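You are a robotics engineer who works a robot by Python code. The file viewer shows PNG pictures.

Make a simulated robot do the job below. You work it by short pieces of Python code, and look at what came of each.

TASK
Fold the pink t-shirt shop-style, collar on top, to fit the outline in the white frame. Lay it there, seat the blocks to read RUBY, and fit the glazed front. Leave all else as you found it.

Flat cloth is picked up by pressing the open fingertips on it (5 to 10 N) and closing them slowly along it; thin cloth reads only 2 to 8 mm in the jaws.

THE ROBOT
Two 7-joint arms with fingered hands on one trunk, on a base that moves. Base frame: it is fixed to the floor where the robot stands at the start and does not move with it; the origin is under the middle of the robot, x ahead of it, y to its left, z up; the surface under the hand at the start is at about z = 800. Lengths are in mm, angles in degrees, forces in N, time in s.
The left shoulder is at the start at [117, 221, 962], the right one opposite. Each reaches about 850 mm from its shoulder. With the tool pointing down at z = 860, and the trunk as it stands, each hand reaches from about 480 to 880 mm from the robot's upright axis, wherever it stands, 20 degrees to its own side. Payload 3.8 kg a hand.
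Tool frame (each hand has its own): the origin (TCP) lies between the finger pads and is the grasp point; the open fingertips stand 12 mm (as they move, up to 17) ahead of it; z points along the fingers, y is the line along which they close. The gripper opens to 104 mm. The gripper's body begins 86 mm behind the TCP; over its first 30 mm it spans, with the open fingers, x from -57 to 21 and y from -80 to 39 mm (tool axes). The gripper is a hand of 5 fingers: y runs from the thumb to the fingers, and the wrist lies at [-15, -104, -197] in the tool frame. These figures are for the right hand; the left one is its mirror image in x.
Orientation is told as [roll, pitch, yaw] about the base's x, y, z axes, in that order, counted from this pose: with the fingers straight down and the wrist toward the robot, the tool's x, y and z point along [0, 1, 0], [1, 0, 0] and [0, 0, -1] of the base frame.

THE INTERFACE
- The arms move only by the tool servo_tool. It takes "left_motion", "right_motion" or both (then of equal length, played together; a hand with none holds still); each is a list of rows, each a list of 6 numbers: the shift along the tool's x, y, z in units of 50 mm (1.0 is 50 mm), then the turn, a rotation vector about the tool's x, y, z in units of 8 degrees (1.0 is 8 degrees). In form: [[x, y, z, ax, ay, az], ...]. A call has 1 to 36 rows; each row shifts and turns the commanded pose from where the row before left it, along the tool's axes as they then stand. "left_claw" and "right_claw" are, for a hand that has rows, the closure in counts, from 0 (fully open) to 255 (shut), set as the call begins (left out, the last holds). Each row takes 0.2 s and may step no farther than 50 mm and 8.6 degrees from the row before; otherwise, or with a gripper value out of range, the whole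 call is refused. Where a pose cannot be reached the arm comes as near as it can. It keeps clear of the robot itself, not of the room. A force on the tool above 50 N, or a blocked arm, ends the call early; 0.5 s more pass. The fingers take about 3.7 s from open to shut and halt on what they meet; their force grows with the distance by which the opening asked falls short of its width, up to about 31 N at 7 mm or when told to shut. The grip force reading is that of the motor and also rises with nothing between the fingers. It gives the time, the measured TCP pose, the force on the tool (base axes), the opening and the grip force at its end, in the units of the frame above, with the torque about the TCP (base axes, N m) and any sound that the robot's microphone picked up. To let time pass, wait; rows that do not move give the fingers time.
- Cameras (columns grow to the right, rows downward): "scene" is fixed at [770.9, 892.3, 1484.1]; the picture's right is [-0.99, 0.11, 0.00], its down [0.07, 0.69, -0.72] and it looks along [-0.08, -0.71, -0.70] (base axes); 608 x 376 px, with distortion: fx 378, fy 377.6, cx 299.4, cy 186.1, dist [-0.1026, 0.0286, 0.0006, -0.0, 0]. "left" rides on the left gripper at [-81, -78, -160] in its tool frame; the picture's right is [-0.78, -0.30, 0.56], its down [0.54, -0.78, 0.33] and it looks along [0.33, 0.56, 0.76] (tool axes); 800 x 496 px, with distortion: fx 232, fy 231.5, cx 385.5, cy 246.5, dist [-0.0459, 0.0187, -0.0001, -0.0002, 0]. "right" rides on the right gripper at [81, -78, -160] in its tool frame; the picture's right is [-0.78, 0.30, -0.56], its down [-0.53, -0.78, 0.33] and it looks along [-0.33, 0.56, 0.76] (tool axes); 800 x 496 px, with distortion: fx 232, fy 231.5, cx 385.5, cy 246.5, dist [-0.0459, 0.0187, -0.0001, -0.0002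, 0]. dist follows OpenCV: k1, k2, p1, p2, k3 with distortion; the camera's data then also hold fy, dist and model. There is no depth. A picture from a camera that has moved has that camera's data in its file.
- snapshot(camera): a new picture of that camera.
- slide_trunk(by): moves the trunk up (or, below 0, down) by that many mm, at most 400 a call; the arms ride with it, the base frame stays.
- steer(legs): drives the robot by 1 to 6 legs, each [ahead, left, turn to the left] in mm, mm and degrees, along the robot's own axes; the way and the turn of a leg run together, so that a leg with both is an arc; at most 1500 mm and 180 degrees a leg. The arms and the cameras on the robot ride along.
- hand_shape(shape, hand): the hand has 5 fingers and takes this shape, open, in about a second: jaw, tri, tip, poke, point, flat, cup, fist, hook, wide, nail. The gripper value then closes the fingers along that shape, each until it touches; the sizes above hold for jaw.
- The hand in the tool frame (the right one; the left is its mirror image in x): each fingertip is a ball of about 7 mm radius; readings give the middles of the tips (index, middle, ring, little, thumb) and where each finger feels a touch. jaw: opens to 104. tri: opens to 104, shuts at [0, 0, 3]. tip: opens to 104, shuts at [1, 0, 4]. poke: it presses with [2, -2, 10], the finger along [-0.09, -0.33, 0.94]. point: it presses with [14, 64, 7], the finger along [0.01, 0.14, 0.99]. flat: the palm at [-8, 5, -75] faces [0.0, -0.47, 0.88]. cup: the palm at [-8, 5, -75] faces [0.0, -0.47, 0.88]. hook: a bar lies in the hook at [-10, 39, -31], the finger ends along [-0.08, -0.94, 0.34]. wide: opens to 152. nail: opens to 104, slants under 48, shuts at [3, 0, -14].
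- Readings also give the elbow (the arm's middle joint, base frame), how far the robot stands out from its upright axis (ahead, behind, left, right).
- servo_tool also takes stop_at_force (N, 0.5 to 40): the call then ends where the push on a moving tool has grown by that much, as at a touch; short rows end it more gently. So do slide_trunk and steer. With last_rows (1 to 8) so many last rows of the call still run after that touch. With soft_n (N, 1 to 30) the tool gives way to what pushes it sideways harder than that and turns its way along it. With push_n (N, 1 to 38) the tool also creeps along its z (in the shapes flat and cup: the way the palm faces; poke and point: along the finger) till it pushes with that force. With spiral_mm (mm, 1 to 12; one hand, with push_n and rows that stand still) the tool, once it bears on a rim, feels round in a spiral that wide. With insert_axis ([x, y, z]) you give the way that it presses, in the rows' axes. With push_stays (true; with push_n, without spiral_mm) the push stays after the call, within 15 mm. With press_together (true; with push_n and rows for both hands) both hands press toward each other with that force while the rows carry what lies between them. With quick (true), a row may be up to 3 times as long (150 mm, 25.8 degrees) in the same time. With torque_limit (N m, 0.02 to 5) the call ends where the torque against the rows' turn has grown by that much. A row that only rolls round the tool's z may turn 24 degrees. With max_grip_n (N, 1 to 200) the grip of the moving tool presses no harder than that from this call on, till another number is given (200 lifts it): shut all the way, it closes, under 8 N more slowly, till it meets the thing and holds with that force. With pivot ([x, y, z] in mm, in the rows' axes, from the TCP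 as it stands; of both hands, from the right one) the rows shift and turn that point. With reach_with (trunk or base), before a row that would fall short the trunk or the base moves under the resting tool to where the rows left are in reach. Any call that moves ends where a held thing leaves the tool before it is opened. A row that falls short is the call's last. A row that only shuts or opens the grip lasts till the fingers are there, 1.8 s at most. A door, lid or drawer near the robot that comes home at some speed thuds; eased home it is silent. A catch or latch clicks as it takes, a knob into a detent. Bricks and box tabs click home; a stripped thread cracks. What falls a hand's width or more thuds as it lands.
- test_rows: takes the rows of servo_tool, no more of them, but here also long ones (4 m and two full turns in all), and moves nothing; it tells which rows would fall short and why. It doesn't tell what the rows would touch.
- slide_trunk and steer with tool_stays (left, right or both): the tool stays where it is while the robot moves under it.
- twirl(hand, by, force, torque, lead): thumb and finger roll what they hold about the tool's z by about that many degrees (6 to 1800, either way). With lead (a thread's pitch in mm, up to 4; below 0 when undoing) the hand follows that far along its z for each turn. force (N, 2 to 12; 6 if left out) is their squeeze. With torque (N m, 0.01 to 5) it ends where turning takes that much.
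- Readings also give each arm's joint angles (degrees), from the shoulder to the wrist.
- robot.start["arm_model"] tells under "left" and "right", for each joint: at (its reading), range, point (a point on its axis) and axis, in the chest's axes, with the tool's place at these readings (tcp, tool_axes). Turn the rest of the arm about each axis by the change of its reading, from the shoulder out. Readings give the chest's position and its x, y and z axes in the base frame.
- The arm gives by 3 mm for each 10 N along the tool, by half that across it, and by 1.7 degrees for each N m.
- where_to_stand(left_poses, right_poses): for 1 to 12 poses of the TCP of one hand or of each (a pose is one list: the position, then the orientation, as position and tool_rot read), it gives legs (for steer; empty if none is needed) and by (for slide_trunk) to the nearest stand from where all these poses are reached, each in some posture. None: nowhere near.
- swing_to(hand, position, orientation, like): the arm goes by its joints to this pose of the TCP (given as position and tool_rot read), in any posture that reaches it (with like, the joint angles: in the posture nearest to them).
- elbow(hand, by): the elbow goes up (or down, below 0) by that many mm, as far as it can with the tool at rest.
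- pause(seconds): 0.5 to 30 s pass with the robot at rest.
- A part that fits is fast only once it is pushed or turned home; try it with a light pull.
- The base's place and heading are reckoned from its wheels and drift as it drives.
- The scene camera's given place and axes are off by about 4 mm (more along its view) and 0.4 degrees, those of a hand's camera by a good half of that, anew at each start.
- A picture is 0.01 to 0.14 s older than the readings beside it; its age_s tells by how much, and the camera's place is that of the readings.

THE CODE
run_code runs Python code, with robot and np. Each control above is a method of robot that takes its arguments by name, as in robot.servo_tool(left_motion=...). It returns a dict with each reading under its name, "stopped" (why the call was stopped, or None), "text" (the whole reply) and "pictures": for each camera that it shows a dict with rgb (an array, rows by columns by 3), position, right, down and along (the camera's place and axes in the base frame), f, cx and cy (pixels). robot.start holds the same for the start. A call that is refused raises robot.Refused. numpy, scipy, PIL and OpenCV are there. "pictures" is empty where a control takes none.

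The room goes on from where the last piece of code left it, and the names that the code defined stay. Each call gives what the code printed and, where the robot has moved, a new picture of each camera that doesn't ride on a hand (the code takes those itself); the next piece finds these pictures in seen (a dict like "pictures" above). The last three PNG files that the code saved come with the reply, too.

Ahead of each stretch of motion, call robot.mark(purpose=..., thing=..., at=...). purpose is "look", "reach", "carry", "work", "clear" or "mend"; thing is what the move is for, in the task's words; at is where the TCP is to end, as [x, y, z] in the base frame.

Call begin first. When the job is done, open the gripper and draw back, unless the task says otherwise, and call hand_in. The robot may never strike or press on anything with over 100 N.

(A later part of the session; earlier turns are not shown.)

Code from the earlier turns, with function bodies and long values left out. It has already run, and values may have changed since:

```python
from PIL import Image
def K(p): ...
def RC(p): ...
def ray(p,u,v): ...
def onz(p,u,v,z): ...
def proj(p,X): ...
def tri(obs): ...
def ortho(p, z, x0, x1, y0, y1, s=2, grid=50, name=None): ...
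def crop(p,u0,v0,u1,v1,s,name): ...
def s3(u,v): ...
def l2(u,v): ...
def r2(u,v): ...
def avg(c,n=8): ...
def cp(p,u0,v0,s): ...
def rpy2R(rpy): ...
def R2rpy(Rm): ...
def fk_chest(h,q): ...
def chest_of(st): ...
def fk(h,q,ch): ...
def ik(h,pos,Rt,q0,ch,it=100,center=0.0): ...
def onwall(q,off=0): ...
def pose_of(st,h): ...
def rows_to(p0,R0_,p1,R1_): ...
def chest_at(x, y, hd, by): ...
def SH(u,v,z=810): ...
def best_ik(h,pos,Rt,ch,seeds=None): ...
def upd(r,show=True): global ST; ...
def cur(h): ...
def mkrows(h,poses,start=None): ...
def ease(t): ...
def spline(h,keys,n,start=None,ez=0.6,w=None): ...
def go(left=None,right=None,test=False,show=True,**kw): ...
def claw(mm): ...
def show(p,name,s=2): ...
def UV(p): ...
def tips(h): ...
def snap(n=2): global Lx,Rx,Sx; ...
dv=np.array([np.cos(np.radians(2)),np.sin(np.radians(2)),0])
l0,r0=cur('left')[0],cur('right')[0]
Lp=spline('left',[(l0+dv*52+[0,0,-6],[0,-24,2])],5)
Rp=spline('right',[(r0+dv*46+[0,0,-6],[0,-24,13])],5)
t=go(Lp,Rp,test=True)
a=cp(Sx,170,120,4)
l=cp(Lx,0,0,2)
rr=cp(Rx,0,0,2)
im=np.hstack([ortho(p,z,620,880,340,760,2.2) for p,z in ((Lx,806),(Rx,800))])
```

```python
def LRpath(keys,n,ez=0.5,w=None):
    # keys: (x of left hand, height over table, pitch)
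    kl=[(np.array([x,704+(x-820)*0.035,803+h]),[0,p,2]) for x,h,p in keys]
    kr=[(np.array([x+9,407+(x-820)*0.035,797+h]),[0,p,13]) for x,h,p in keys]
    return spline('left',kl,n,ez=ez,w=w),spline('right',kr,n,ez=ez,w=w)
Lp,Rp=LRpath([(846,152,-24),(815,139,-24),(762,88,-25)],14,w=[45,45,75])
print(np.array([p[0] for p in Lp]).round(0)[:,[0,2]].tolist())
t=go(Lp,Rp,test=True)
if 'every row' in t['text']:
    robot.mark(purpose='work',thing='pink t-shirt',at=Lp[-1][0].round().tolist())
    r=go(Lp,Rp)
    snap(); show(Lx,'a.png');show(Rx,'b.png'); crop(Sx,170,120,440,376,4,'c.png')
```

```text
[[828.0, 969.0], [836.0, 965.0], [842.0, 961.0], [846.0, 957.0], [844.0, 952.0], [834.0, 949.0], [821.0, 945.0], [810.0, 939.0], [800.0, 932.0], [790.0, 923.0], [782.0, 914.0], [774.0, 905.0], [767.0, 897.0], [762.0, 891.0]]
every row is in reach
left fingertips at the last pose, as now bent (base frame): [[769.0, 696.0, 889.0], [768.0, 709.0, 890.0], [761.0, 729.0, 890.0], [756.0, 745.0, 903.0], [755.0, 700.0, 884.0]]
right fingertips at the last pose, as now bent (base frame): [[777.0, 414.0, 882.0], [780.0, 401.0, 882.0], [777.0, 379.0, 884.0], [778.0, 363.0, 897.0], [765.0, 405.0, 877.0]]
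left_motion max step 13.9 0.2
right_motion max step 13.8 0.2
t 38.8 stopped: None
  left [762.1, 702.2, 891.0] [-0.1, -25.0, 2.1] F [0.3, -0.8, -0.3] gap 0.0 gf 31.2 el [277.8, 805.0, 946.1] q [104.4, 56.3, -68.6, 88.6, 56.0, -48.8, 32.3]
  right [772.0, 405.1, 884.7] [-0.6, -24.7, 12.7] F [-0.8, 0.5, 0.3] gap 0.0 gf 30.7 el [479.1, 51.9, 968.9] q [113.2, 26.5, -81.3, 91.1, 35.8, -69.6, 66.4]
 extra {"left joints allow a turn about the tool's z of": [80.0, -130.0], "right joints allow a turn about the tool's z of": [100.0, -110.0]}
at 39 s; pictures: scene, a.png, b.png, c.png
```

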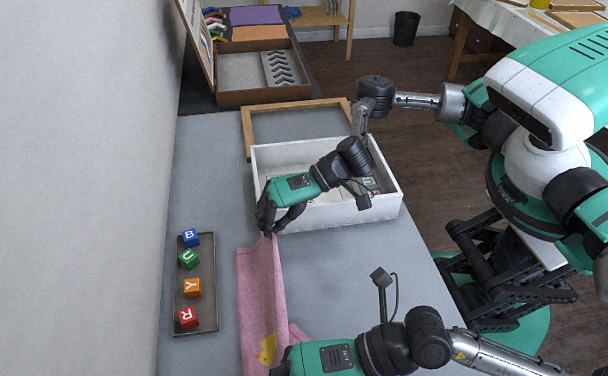

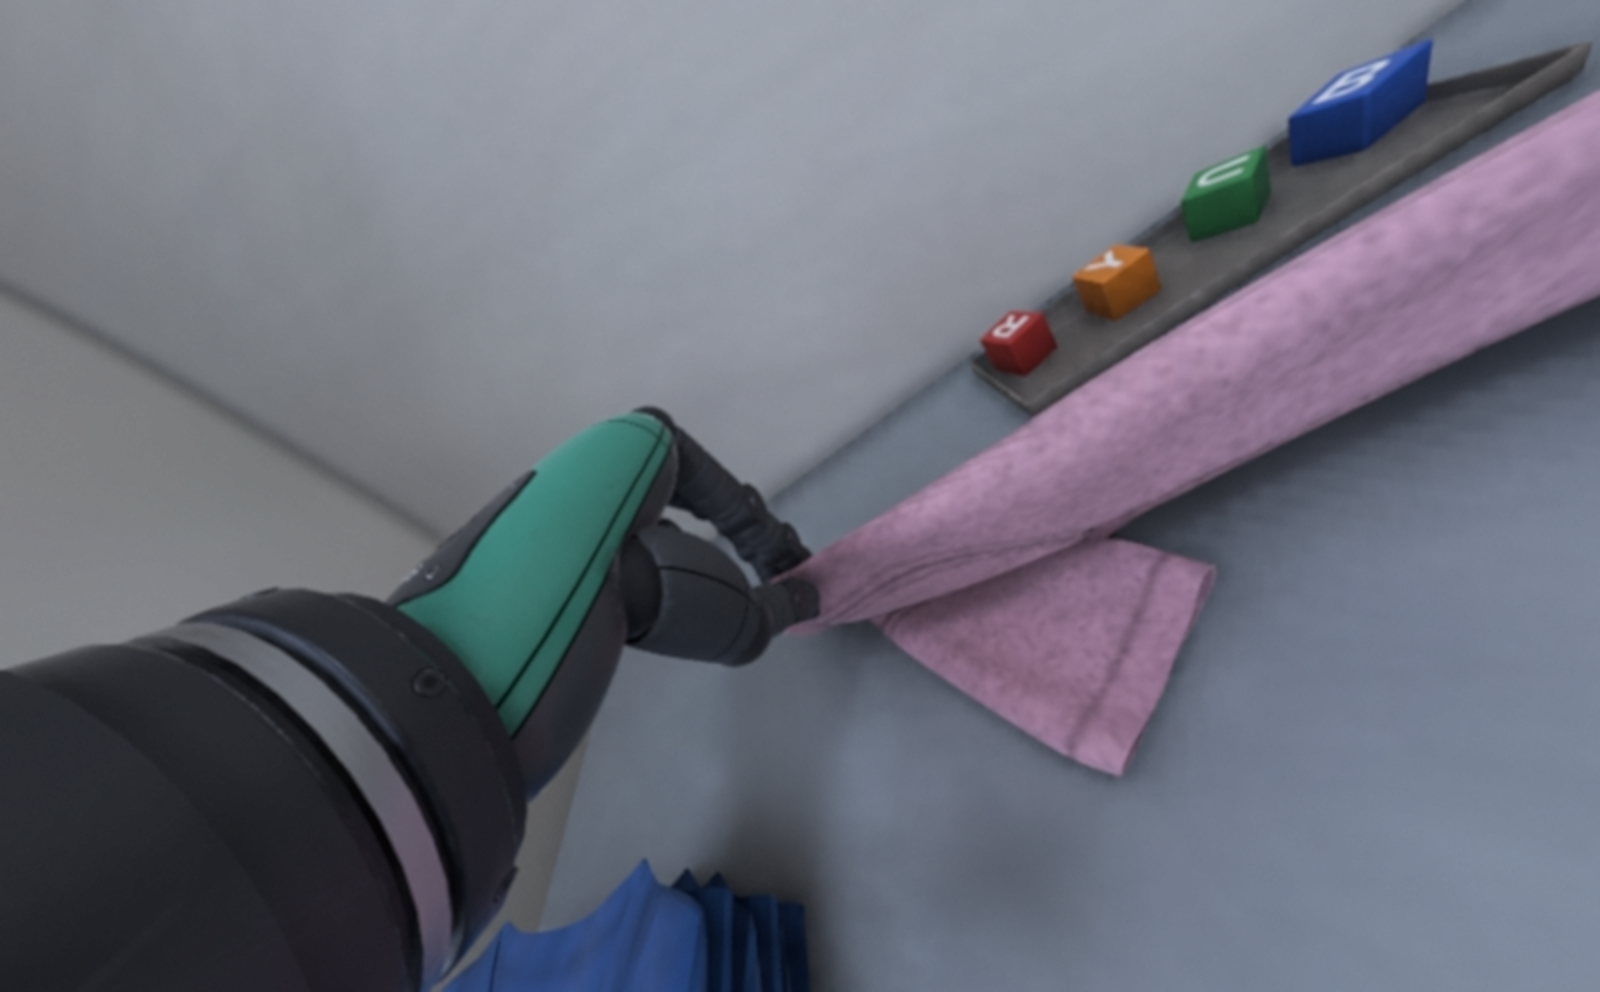

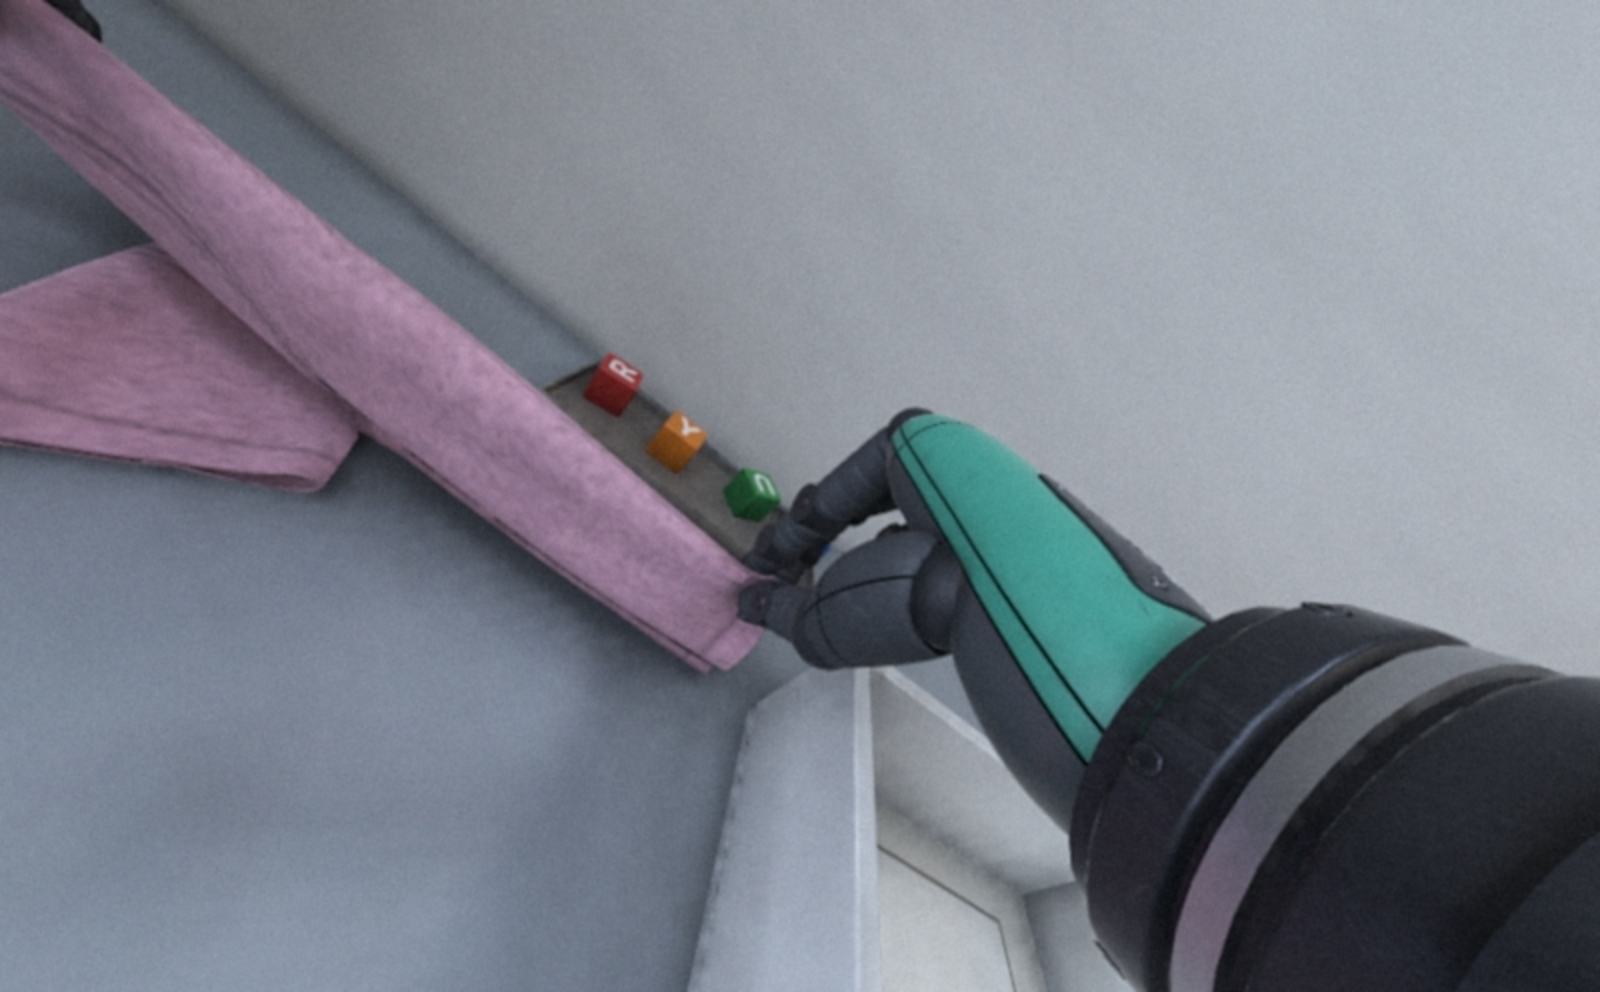

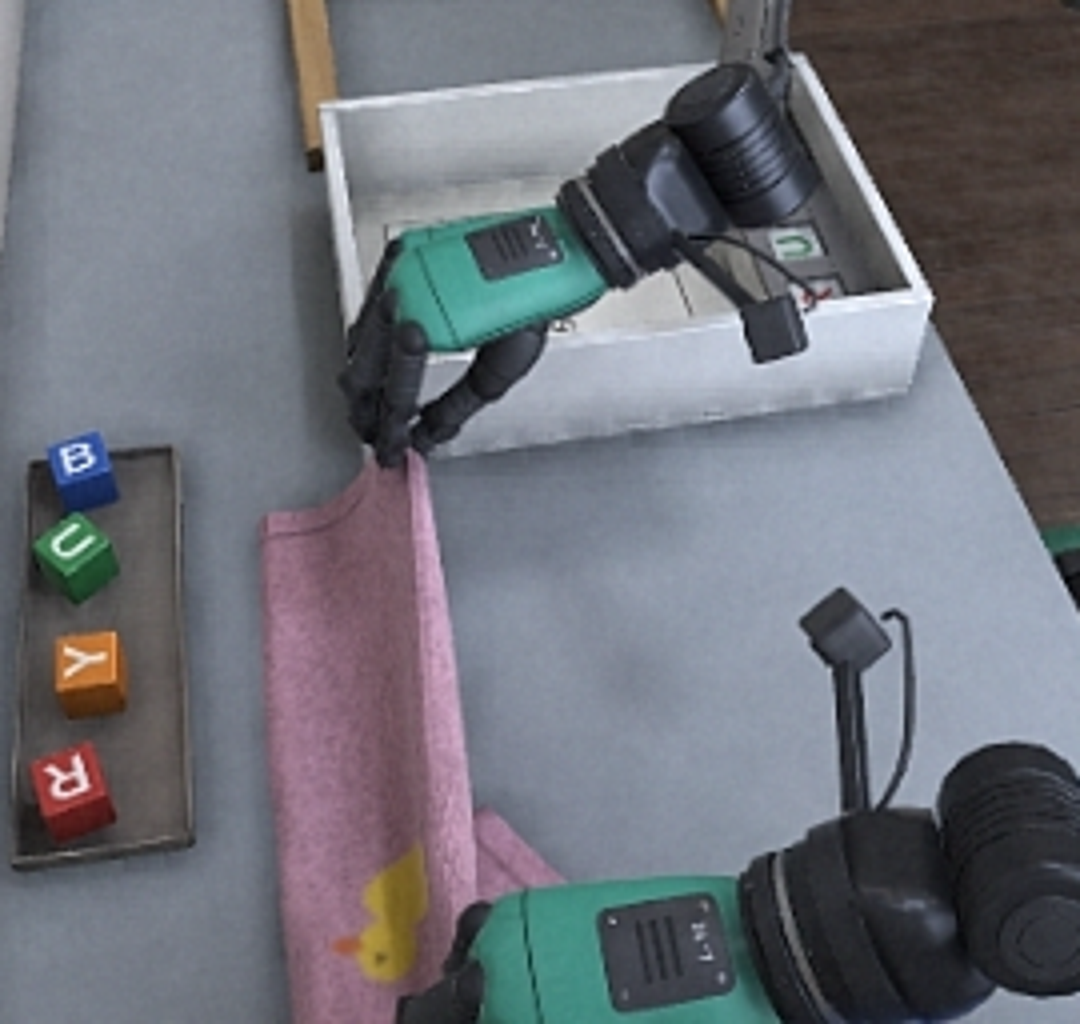

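```python
a=cp(Sx,170,120,4); l=cp(Lx,0,0,2); rr=cp(Rx,0,0,2)
print('tip',onz(*l(1121,775),806),'underarm corner',tri([l(1215,568),rr(318,491),a(487,808)]))
for q in [(262,520),(265,650),(272,800),(283,930),(291,1015)]: print(onz(*a(*q),806))
print('far hem corner',onz(*rr(700,672),799))
im=np.hstack([ortho(p,z,620,900,340,760,2.2) for p,z in ((Sx,806),)]); Image.fromarray(im).save('c.png')
```

```text
tip [692.2561571 629.2763739 806.       ] underarm corner (array([747.5, 562.7, 799.7]), [1.6, 5.0, 3.6])
[858.30431507 382.45009903 806.        ]
[856.05519143 465.52841786 806.        ]
[852.33517476 548.99182245 806.        ]
[847.45933625 612.86313159 806.        ]
[844.28374676 651.04261545 806.        ]
far hem corner [787.72923204 383.75038661 799.        ]
at 39 s; pictures: c.png
```

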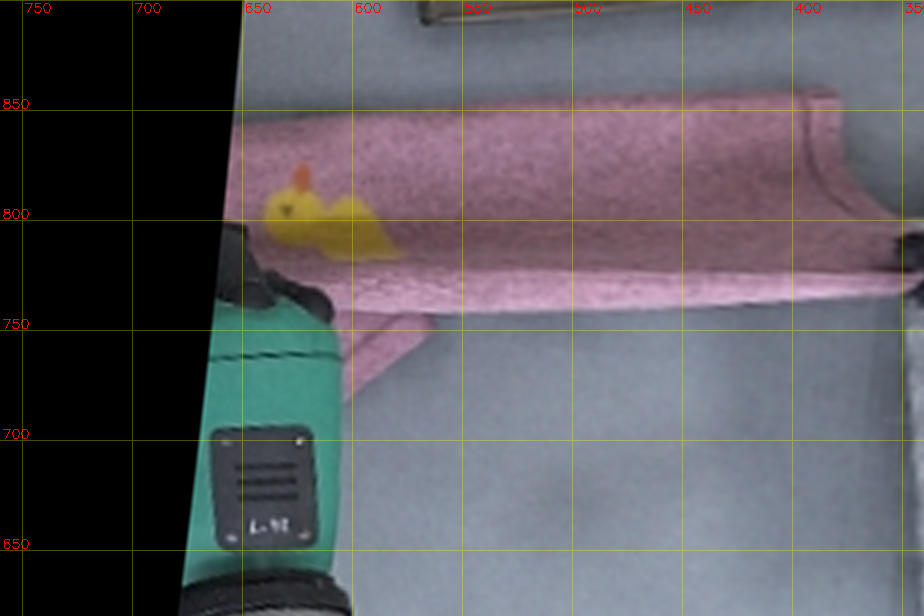

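```python
Lp=spline('left',[([726,701,846],[0,-26,2]),([697,700,822],[0,-26,3])],8)
Rp=spline('right',[([740,405,840],[-5,-22,13]),([714,405,815],[-8,-19,13])],8)
t=go(Lp,Rp,test=True)
if 'every row' in t['text']:
    robot.mark(purpose='work',thing='pink t-shirt',at=Lp[-1][0].round().tolist())
    r=go(Lp,Rp)
    snap(); show(Lx,'a.png');show(Rx,'b.png'); crop(Sx,170,120,440,376,4,'c.png')
```

```text
every row is in reach
left fingertips at the last pose, as now bent (base frame): [[704.0, 694.0, 820.0], [703.0, 707.0, 821.0], [696.0, 726.0, 822.0], [690.0, 742.0, 834.0], [690.0, 698.0, 815.0]]
right fingertips at the last pose, as now bent (base frame): [[719.0, 413.0, 811.0], [721.0, 401.0, 813.0], [718.0, 379.0, 817.0], [719.0, 365.0, 832.0], [707.0, 404.0, 808.0]]
left_motion max step 15.2 0.4
right_motion max step 14.5 1.6
t 40.9 stopped: None
  left [696.8, 699.5, 823.0] [-0.2, -26.2, 2.6] F [0.2, -0.6, -0.1] gap 0.0 gf 31.3 el [211.8, 833.0, 929.1] q [93.0, 69.8, -68.6, 107.4, 43.5, -43.2, 47.4]
  right [714.0, 404.9, 815.3] [-7.7, -19.1, 12.9] F [0.0, 0.4, 0.2] gap 0.0 gf 30.7 el [479.9, 59.0, 952.0] q [110.3, 25.2, -86.4, 99.6, 33.1, -80.9, 71.5]
 extra {"left joints allow a turn about the tool's z of": [180.0, -150.0], "right joints allow a turn about the tool's z of": [120.0, -150.0]}
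at 41 s; pictures: scene, a.png, b.png, c.png
```

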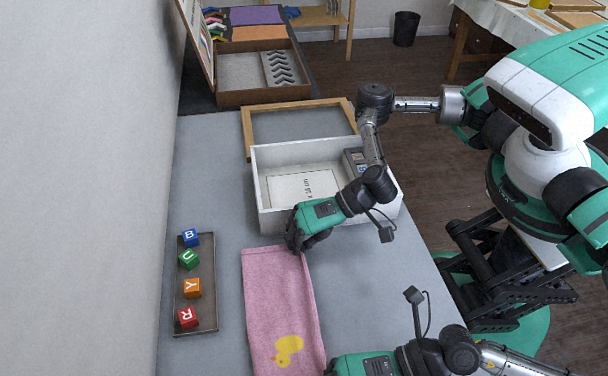

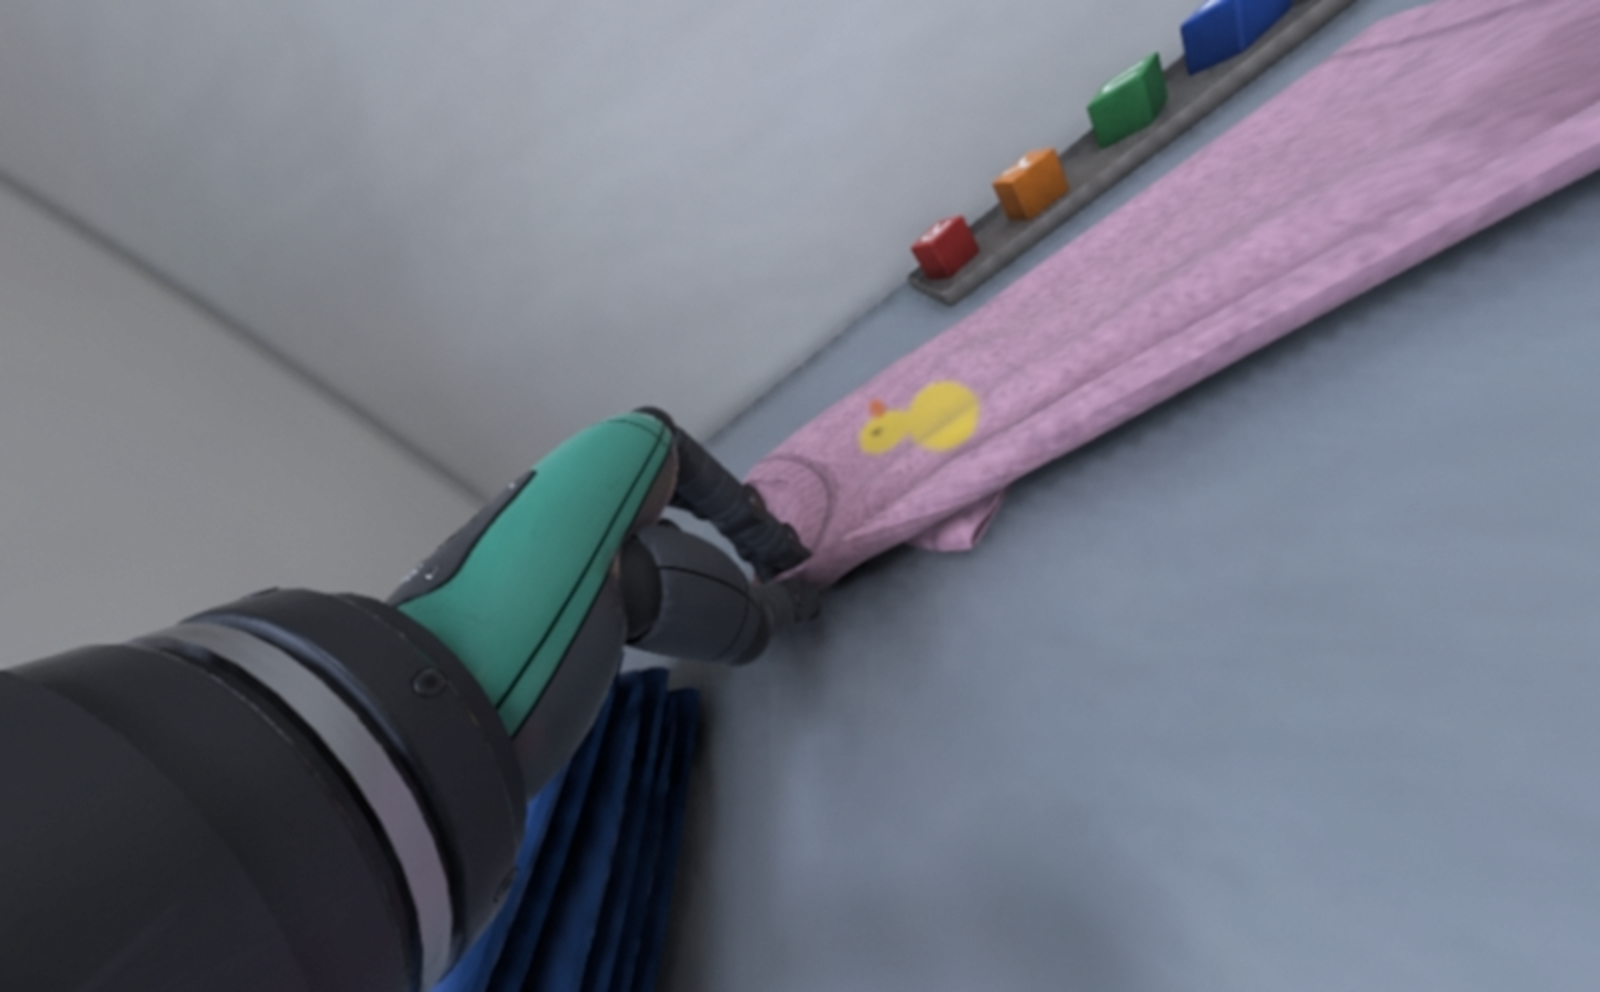

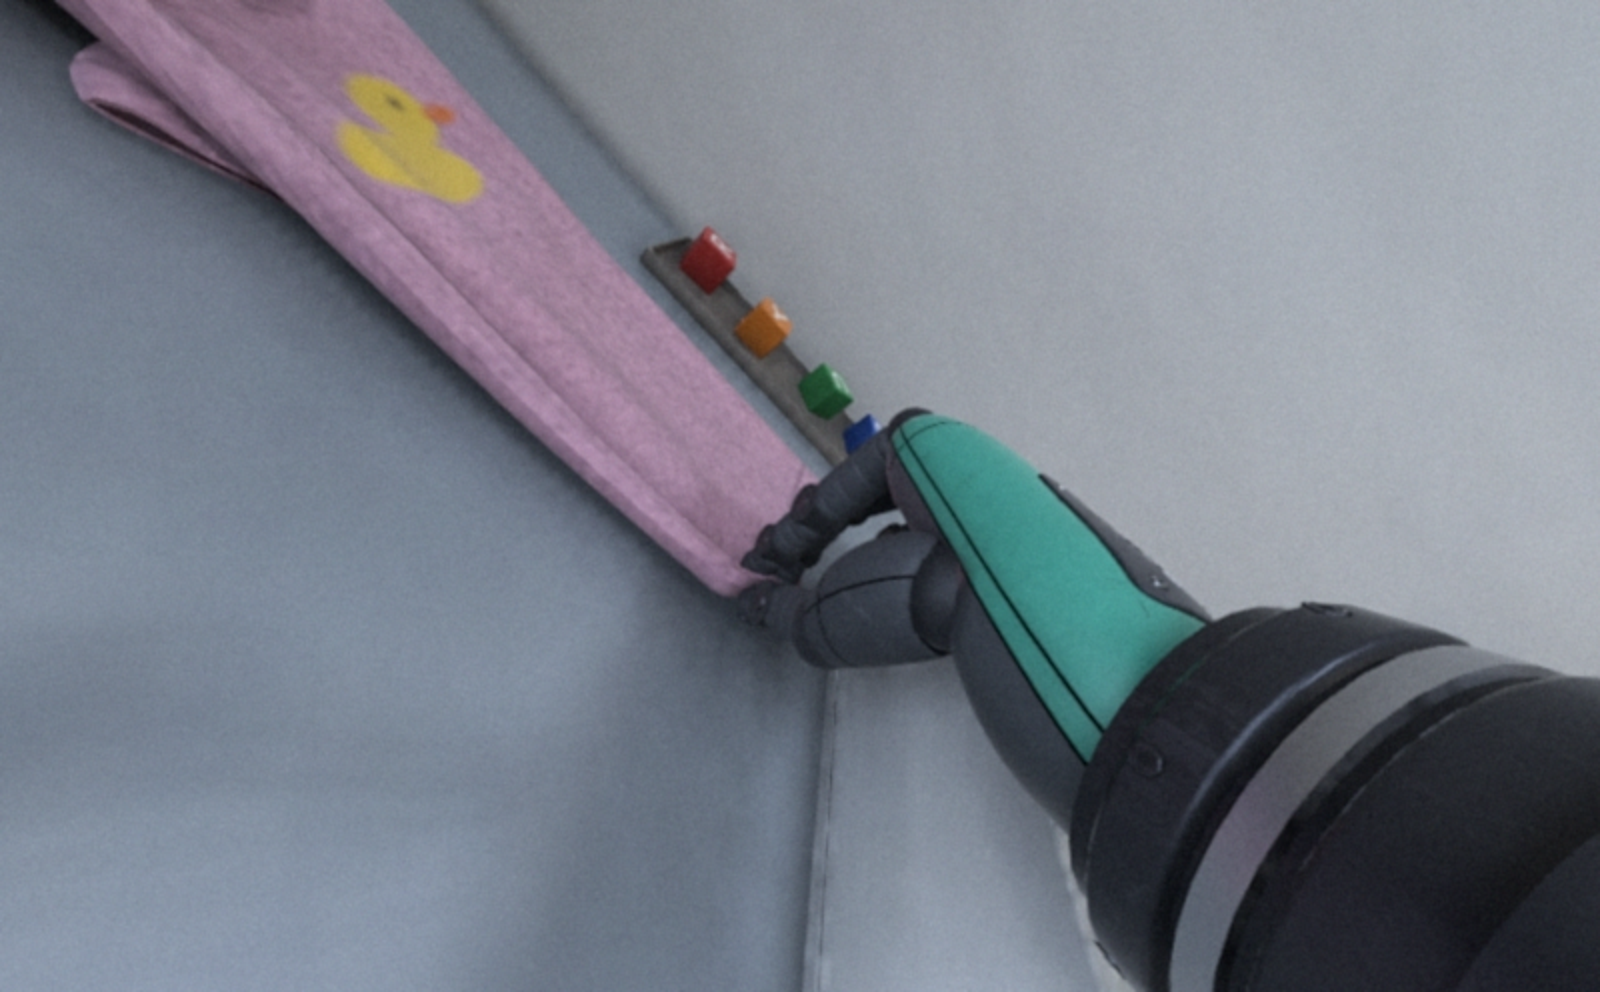

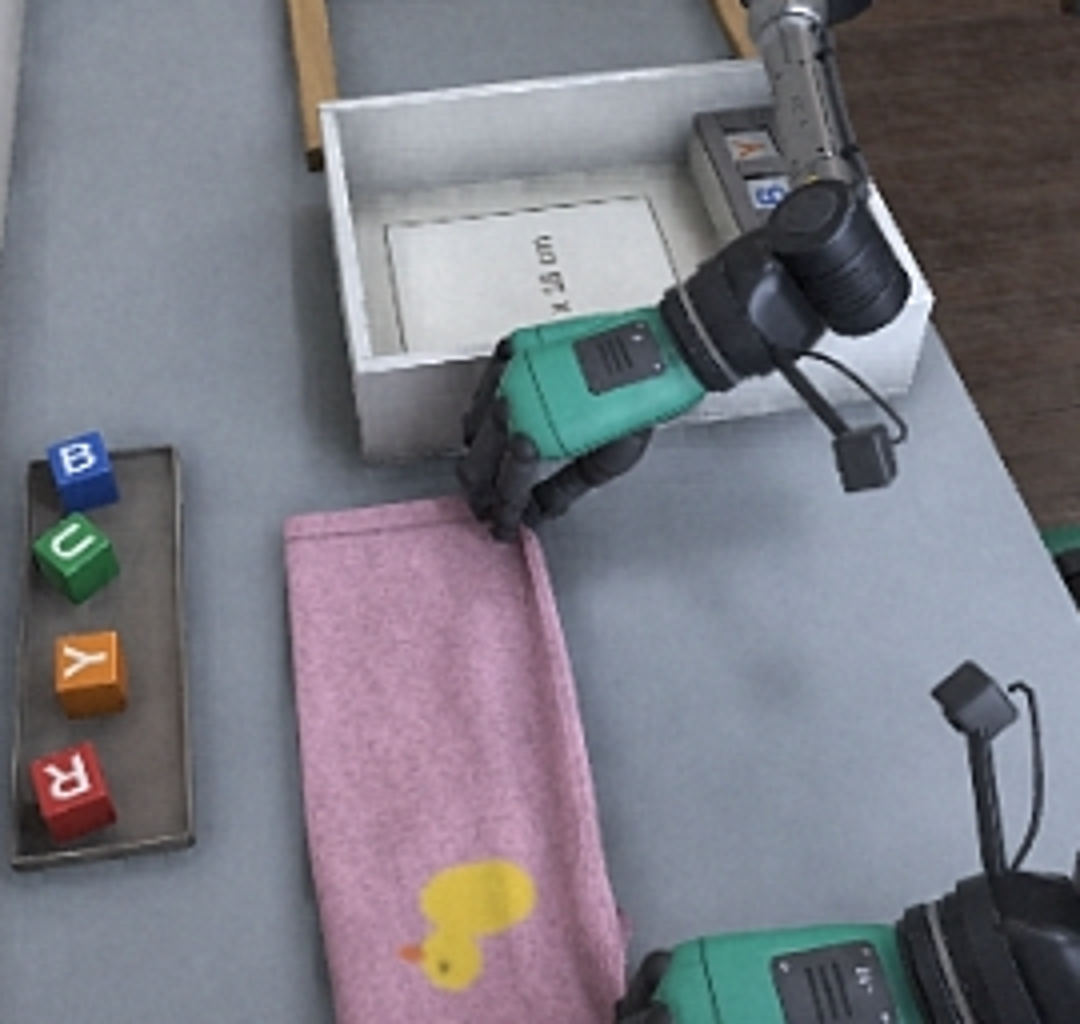

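```python
im=np.hstack([ortho(p,z,640,880,360,760,2.0,grid=20) for p,z in ((Sx,809),(Lx,809))]); im2=np.hstack([ortho(p,z,640,880,360,760,2.0,grid=20) for p,z in ((Rx,804),(Rx,809))]); Image.fromarray(np.vstack([im,im2])).save('c.png')
l=cp(Lx,0,0,2); rr=cp(Rx,0,0,2)
print(tri([l(972,548),rr(72,72)]))
crop(Lx,370,180,570,330,8,'a.png');crop(Rx,0,0,260,170,6,'b.png')
```

```text
(array([680.9, 627.8, 806. ]), [0.1, 0.1])
at 41 s; pictures: c.png, a.png, b.png
```

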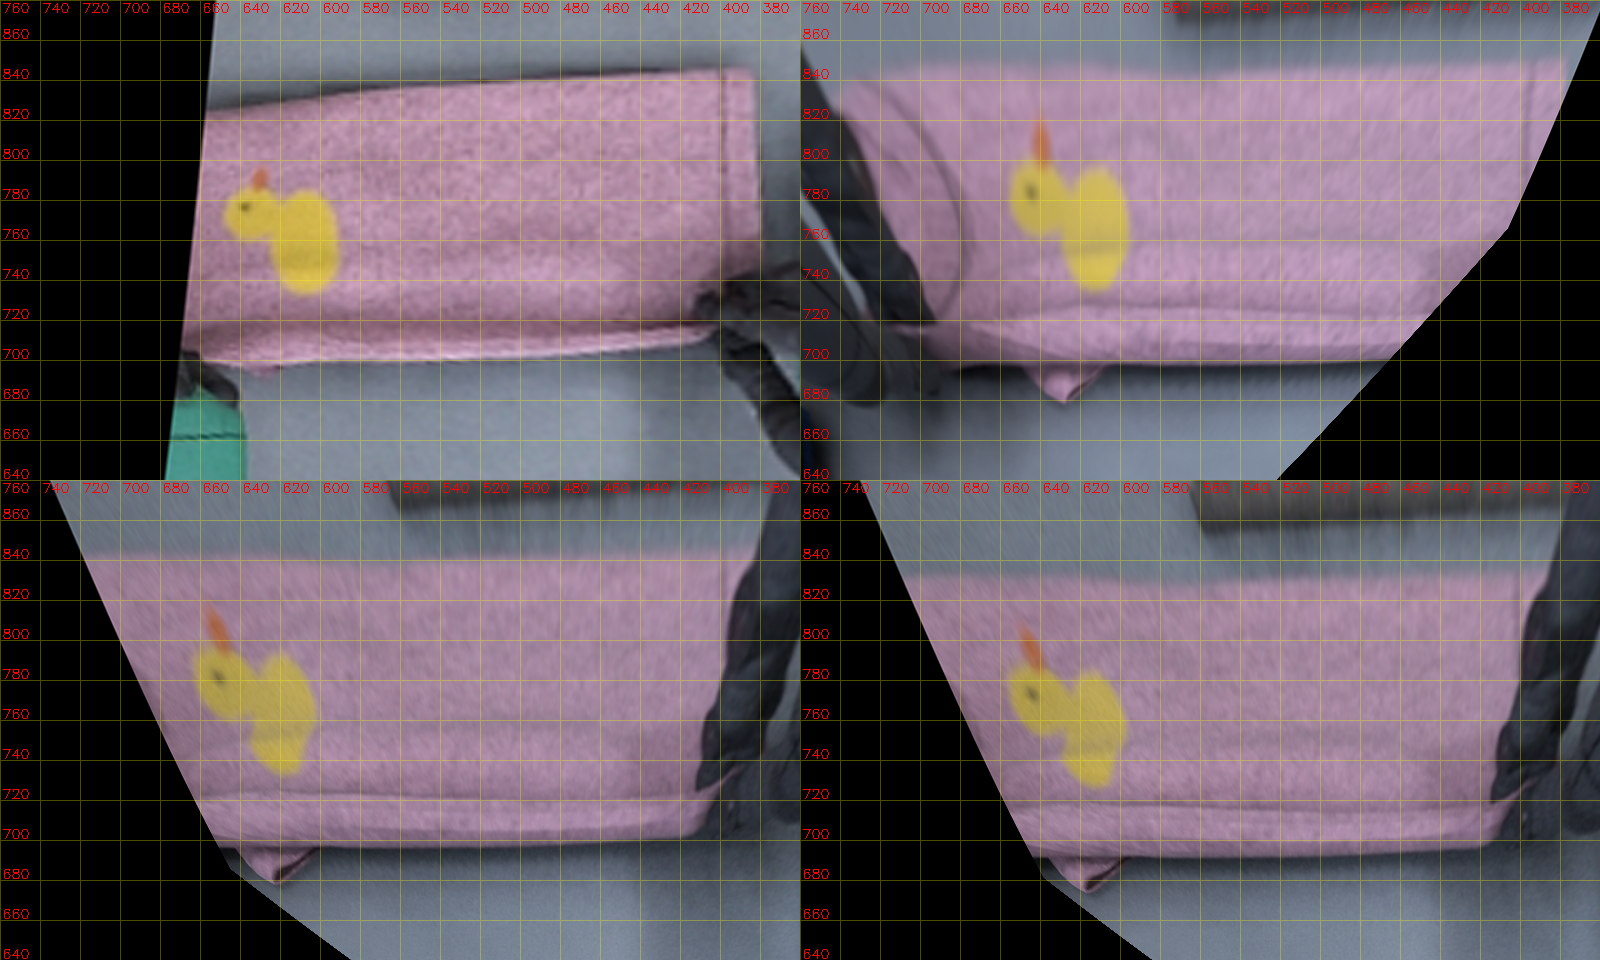

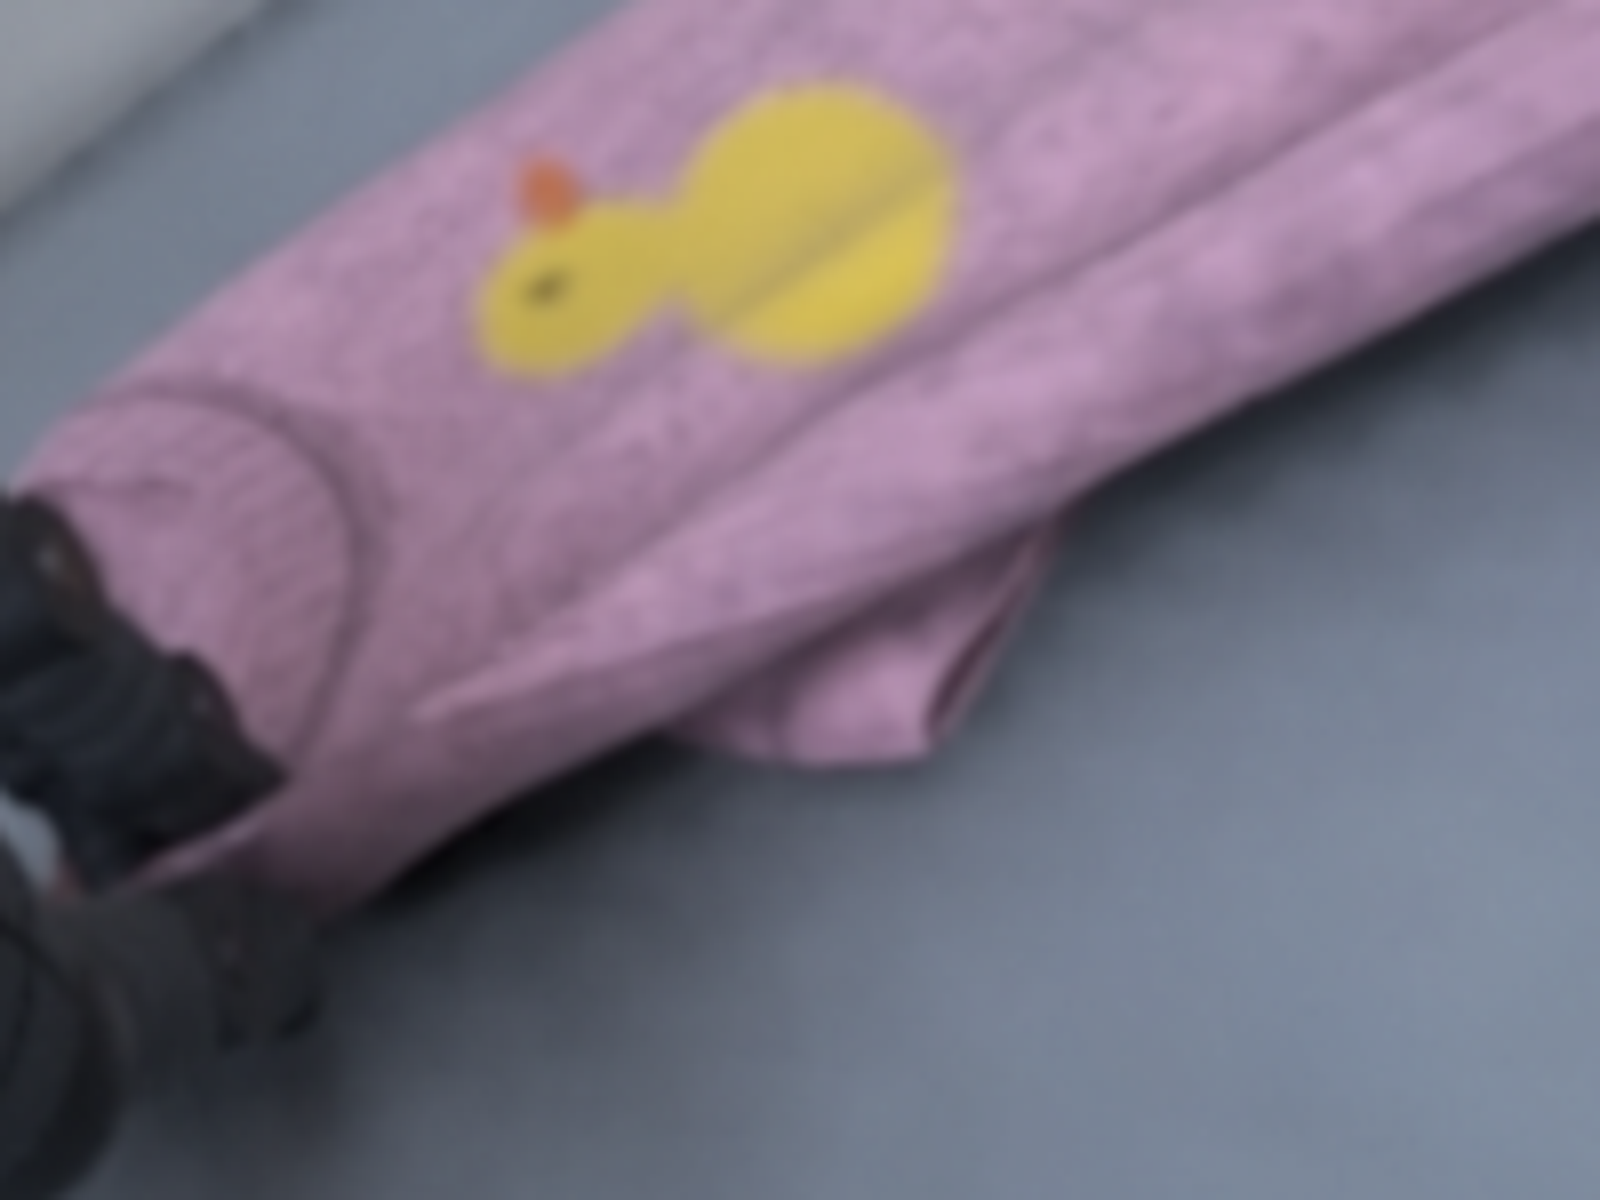

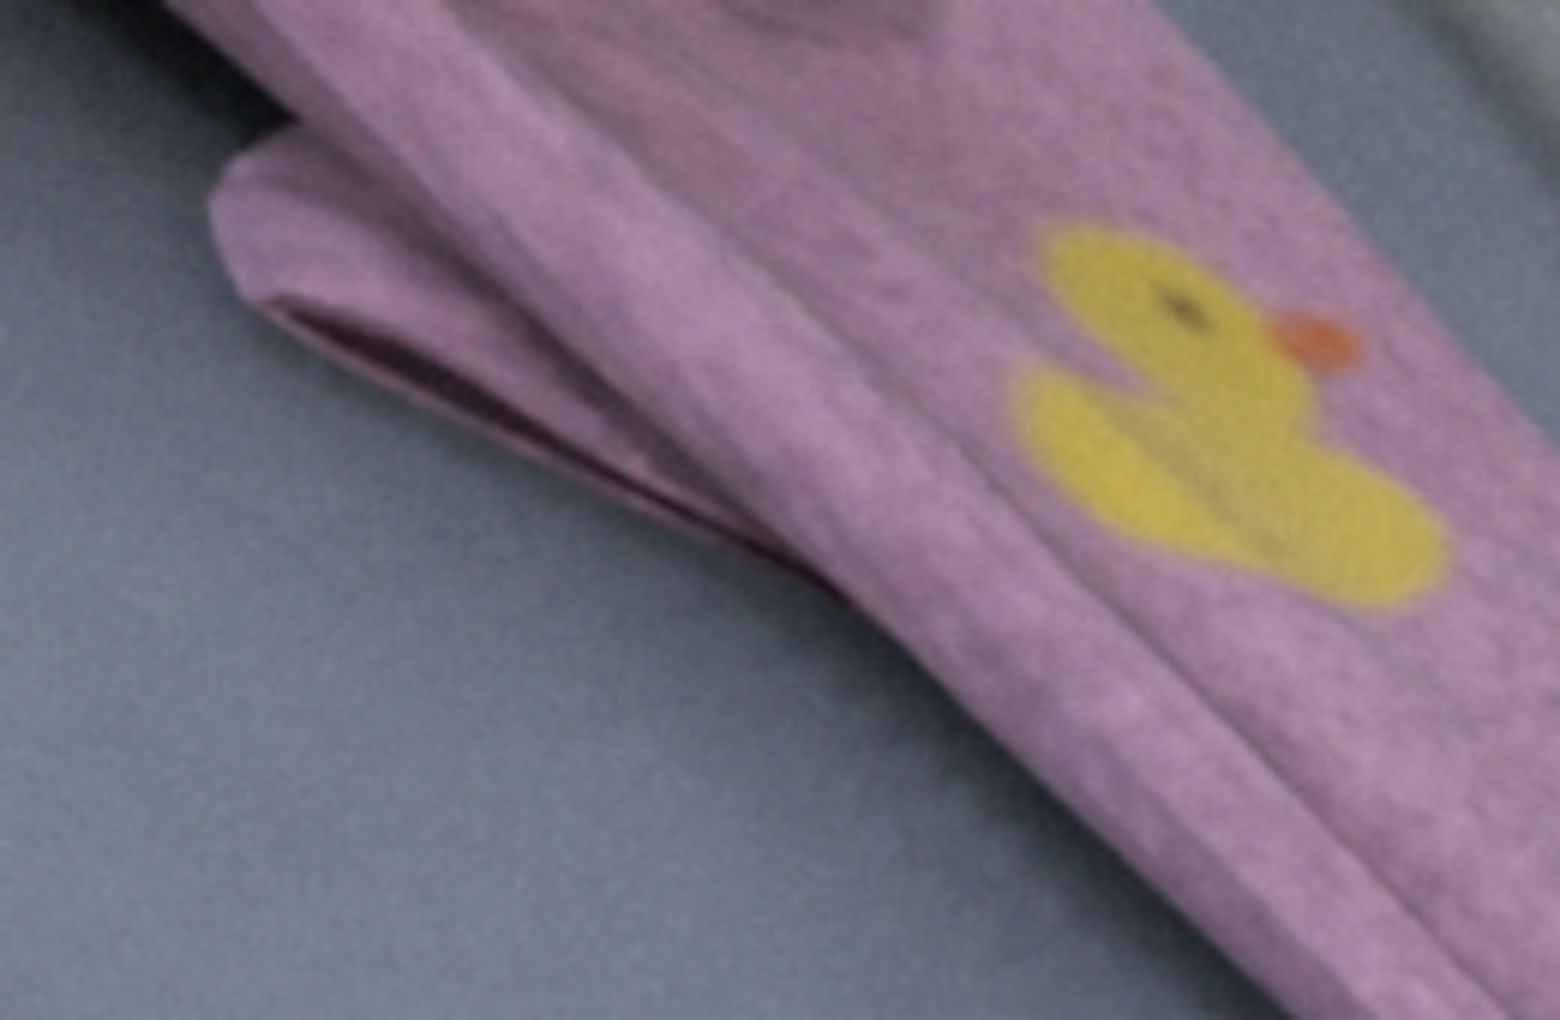

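```python
Lp=spline('left',[([697,700,850],[0,-26,3]),([682,699,842],[0,-26,4]),([675,698,823],[0,-26,5])],8)
Rp=spline('right',[([718,405,832],[-8,-19,13]),([715,405,827],[-8,-19,13]),([712,405,815],[-8,-19,14])],8,w=[28,17,20])
t=go(Lp,Rp,test=True)
if 'every row' in t['text']:
    robot.mark(purpose='work',thing='pink t-shirt',at=Lp[-1][0].round().tolist())
    r=go(Lp,Rp)
    snap(); show(Lx,'a.png');show(Rx,'b.png')
    im=np.hstack([ortho(p,z,640,880,360,760,2.0,grid=20) for p,z in ((Sx,809),(Lx,809))]); im2=np.hstack([ortho(p,z,640,880,360,760,2.0,grid=20) for p,z in ((Rx,804),(Rx,809))]); Image.fromarray(np.vstack([im,im2])).save('c.png')
```

```text
every row is in reach
left fingertips at the last pose, as now bent (base frame): [[682.0, 693.0, 820.0], [681.0, 705.0, 821.0], [673.0, 725.0, 822.0], [667.0, 740.0, 834.0], [668.0, 696.0, 815.0]]
right fingertips at the last pose, as now bent (base frame): [[717.0, 412.0, 811.0], [720.0, 401.0, 812.0], [717.0, 379.0, 817.0], [718.0, 365.0, 832.0], [705.0, 404.0, 808.0]]
left_motion max step 12.7 0.6
right_motion max step 6.5 0.4
t 42.9 stopped: None
  left [675.0, 697.3, 823.0] [0.1, -25.8, 5.0] F [0.0, -0.7, 0.0] gap 0.0 gf 30.5 el [196.9, 837.1, 933.9] q [93.2, 73.0, -69.5, 113.0, 40.0, -46.5, 53.2]
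  right [712.2, 405.4, 815.4] [-8.2, -18.8, 14.3] F [-0.5, 0.6, 0.6] gap 0.0 gf 31.1 el [480.2, 57.1, 954.0] q [110.6, 25.6, -86.9, 100.0, 33.7, -80.0, 70.8]
 extra {"left joints allow a turn about the tool's z of": [190.0, -140.0], "right joints allow a turn about the tool's z of": [120.0, -150.0]}
at 43 s; pictures: scene, a.png, b.png, c.png
```

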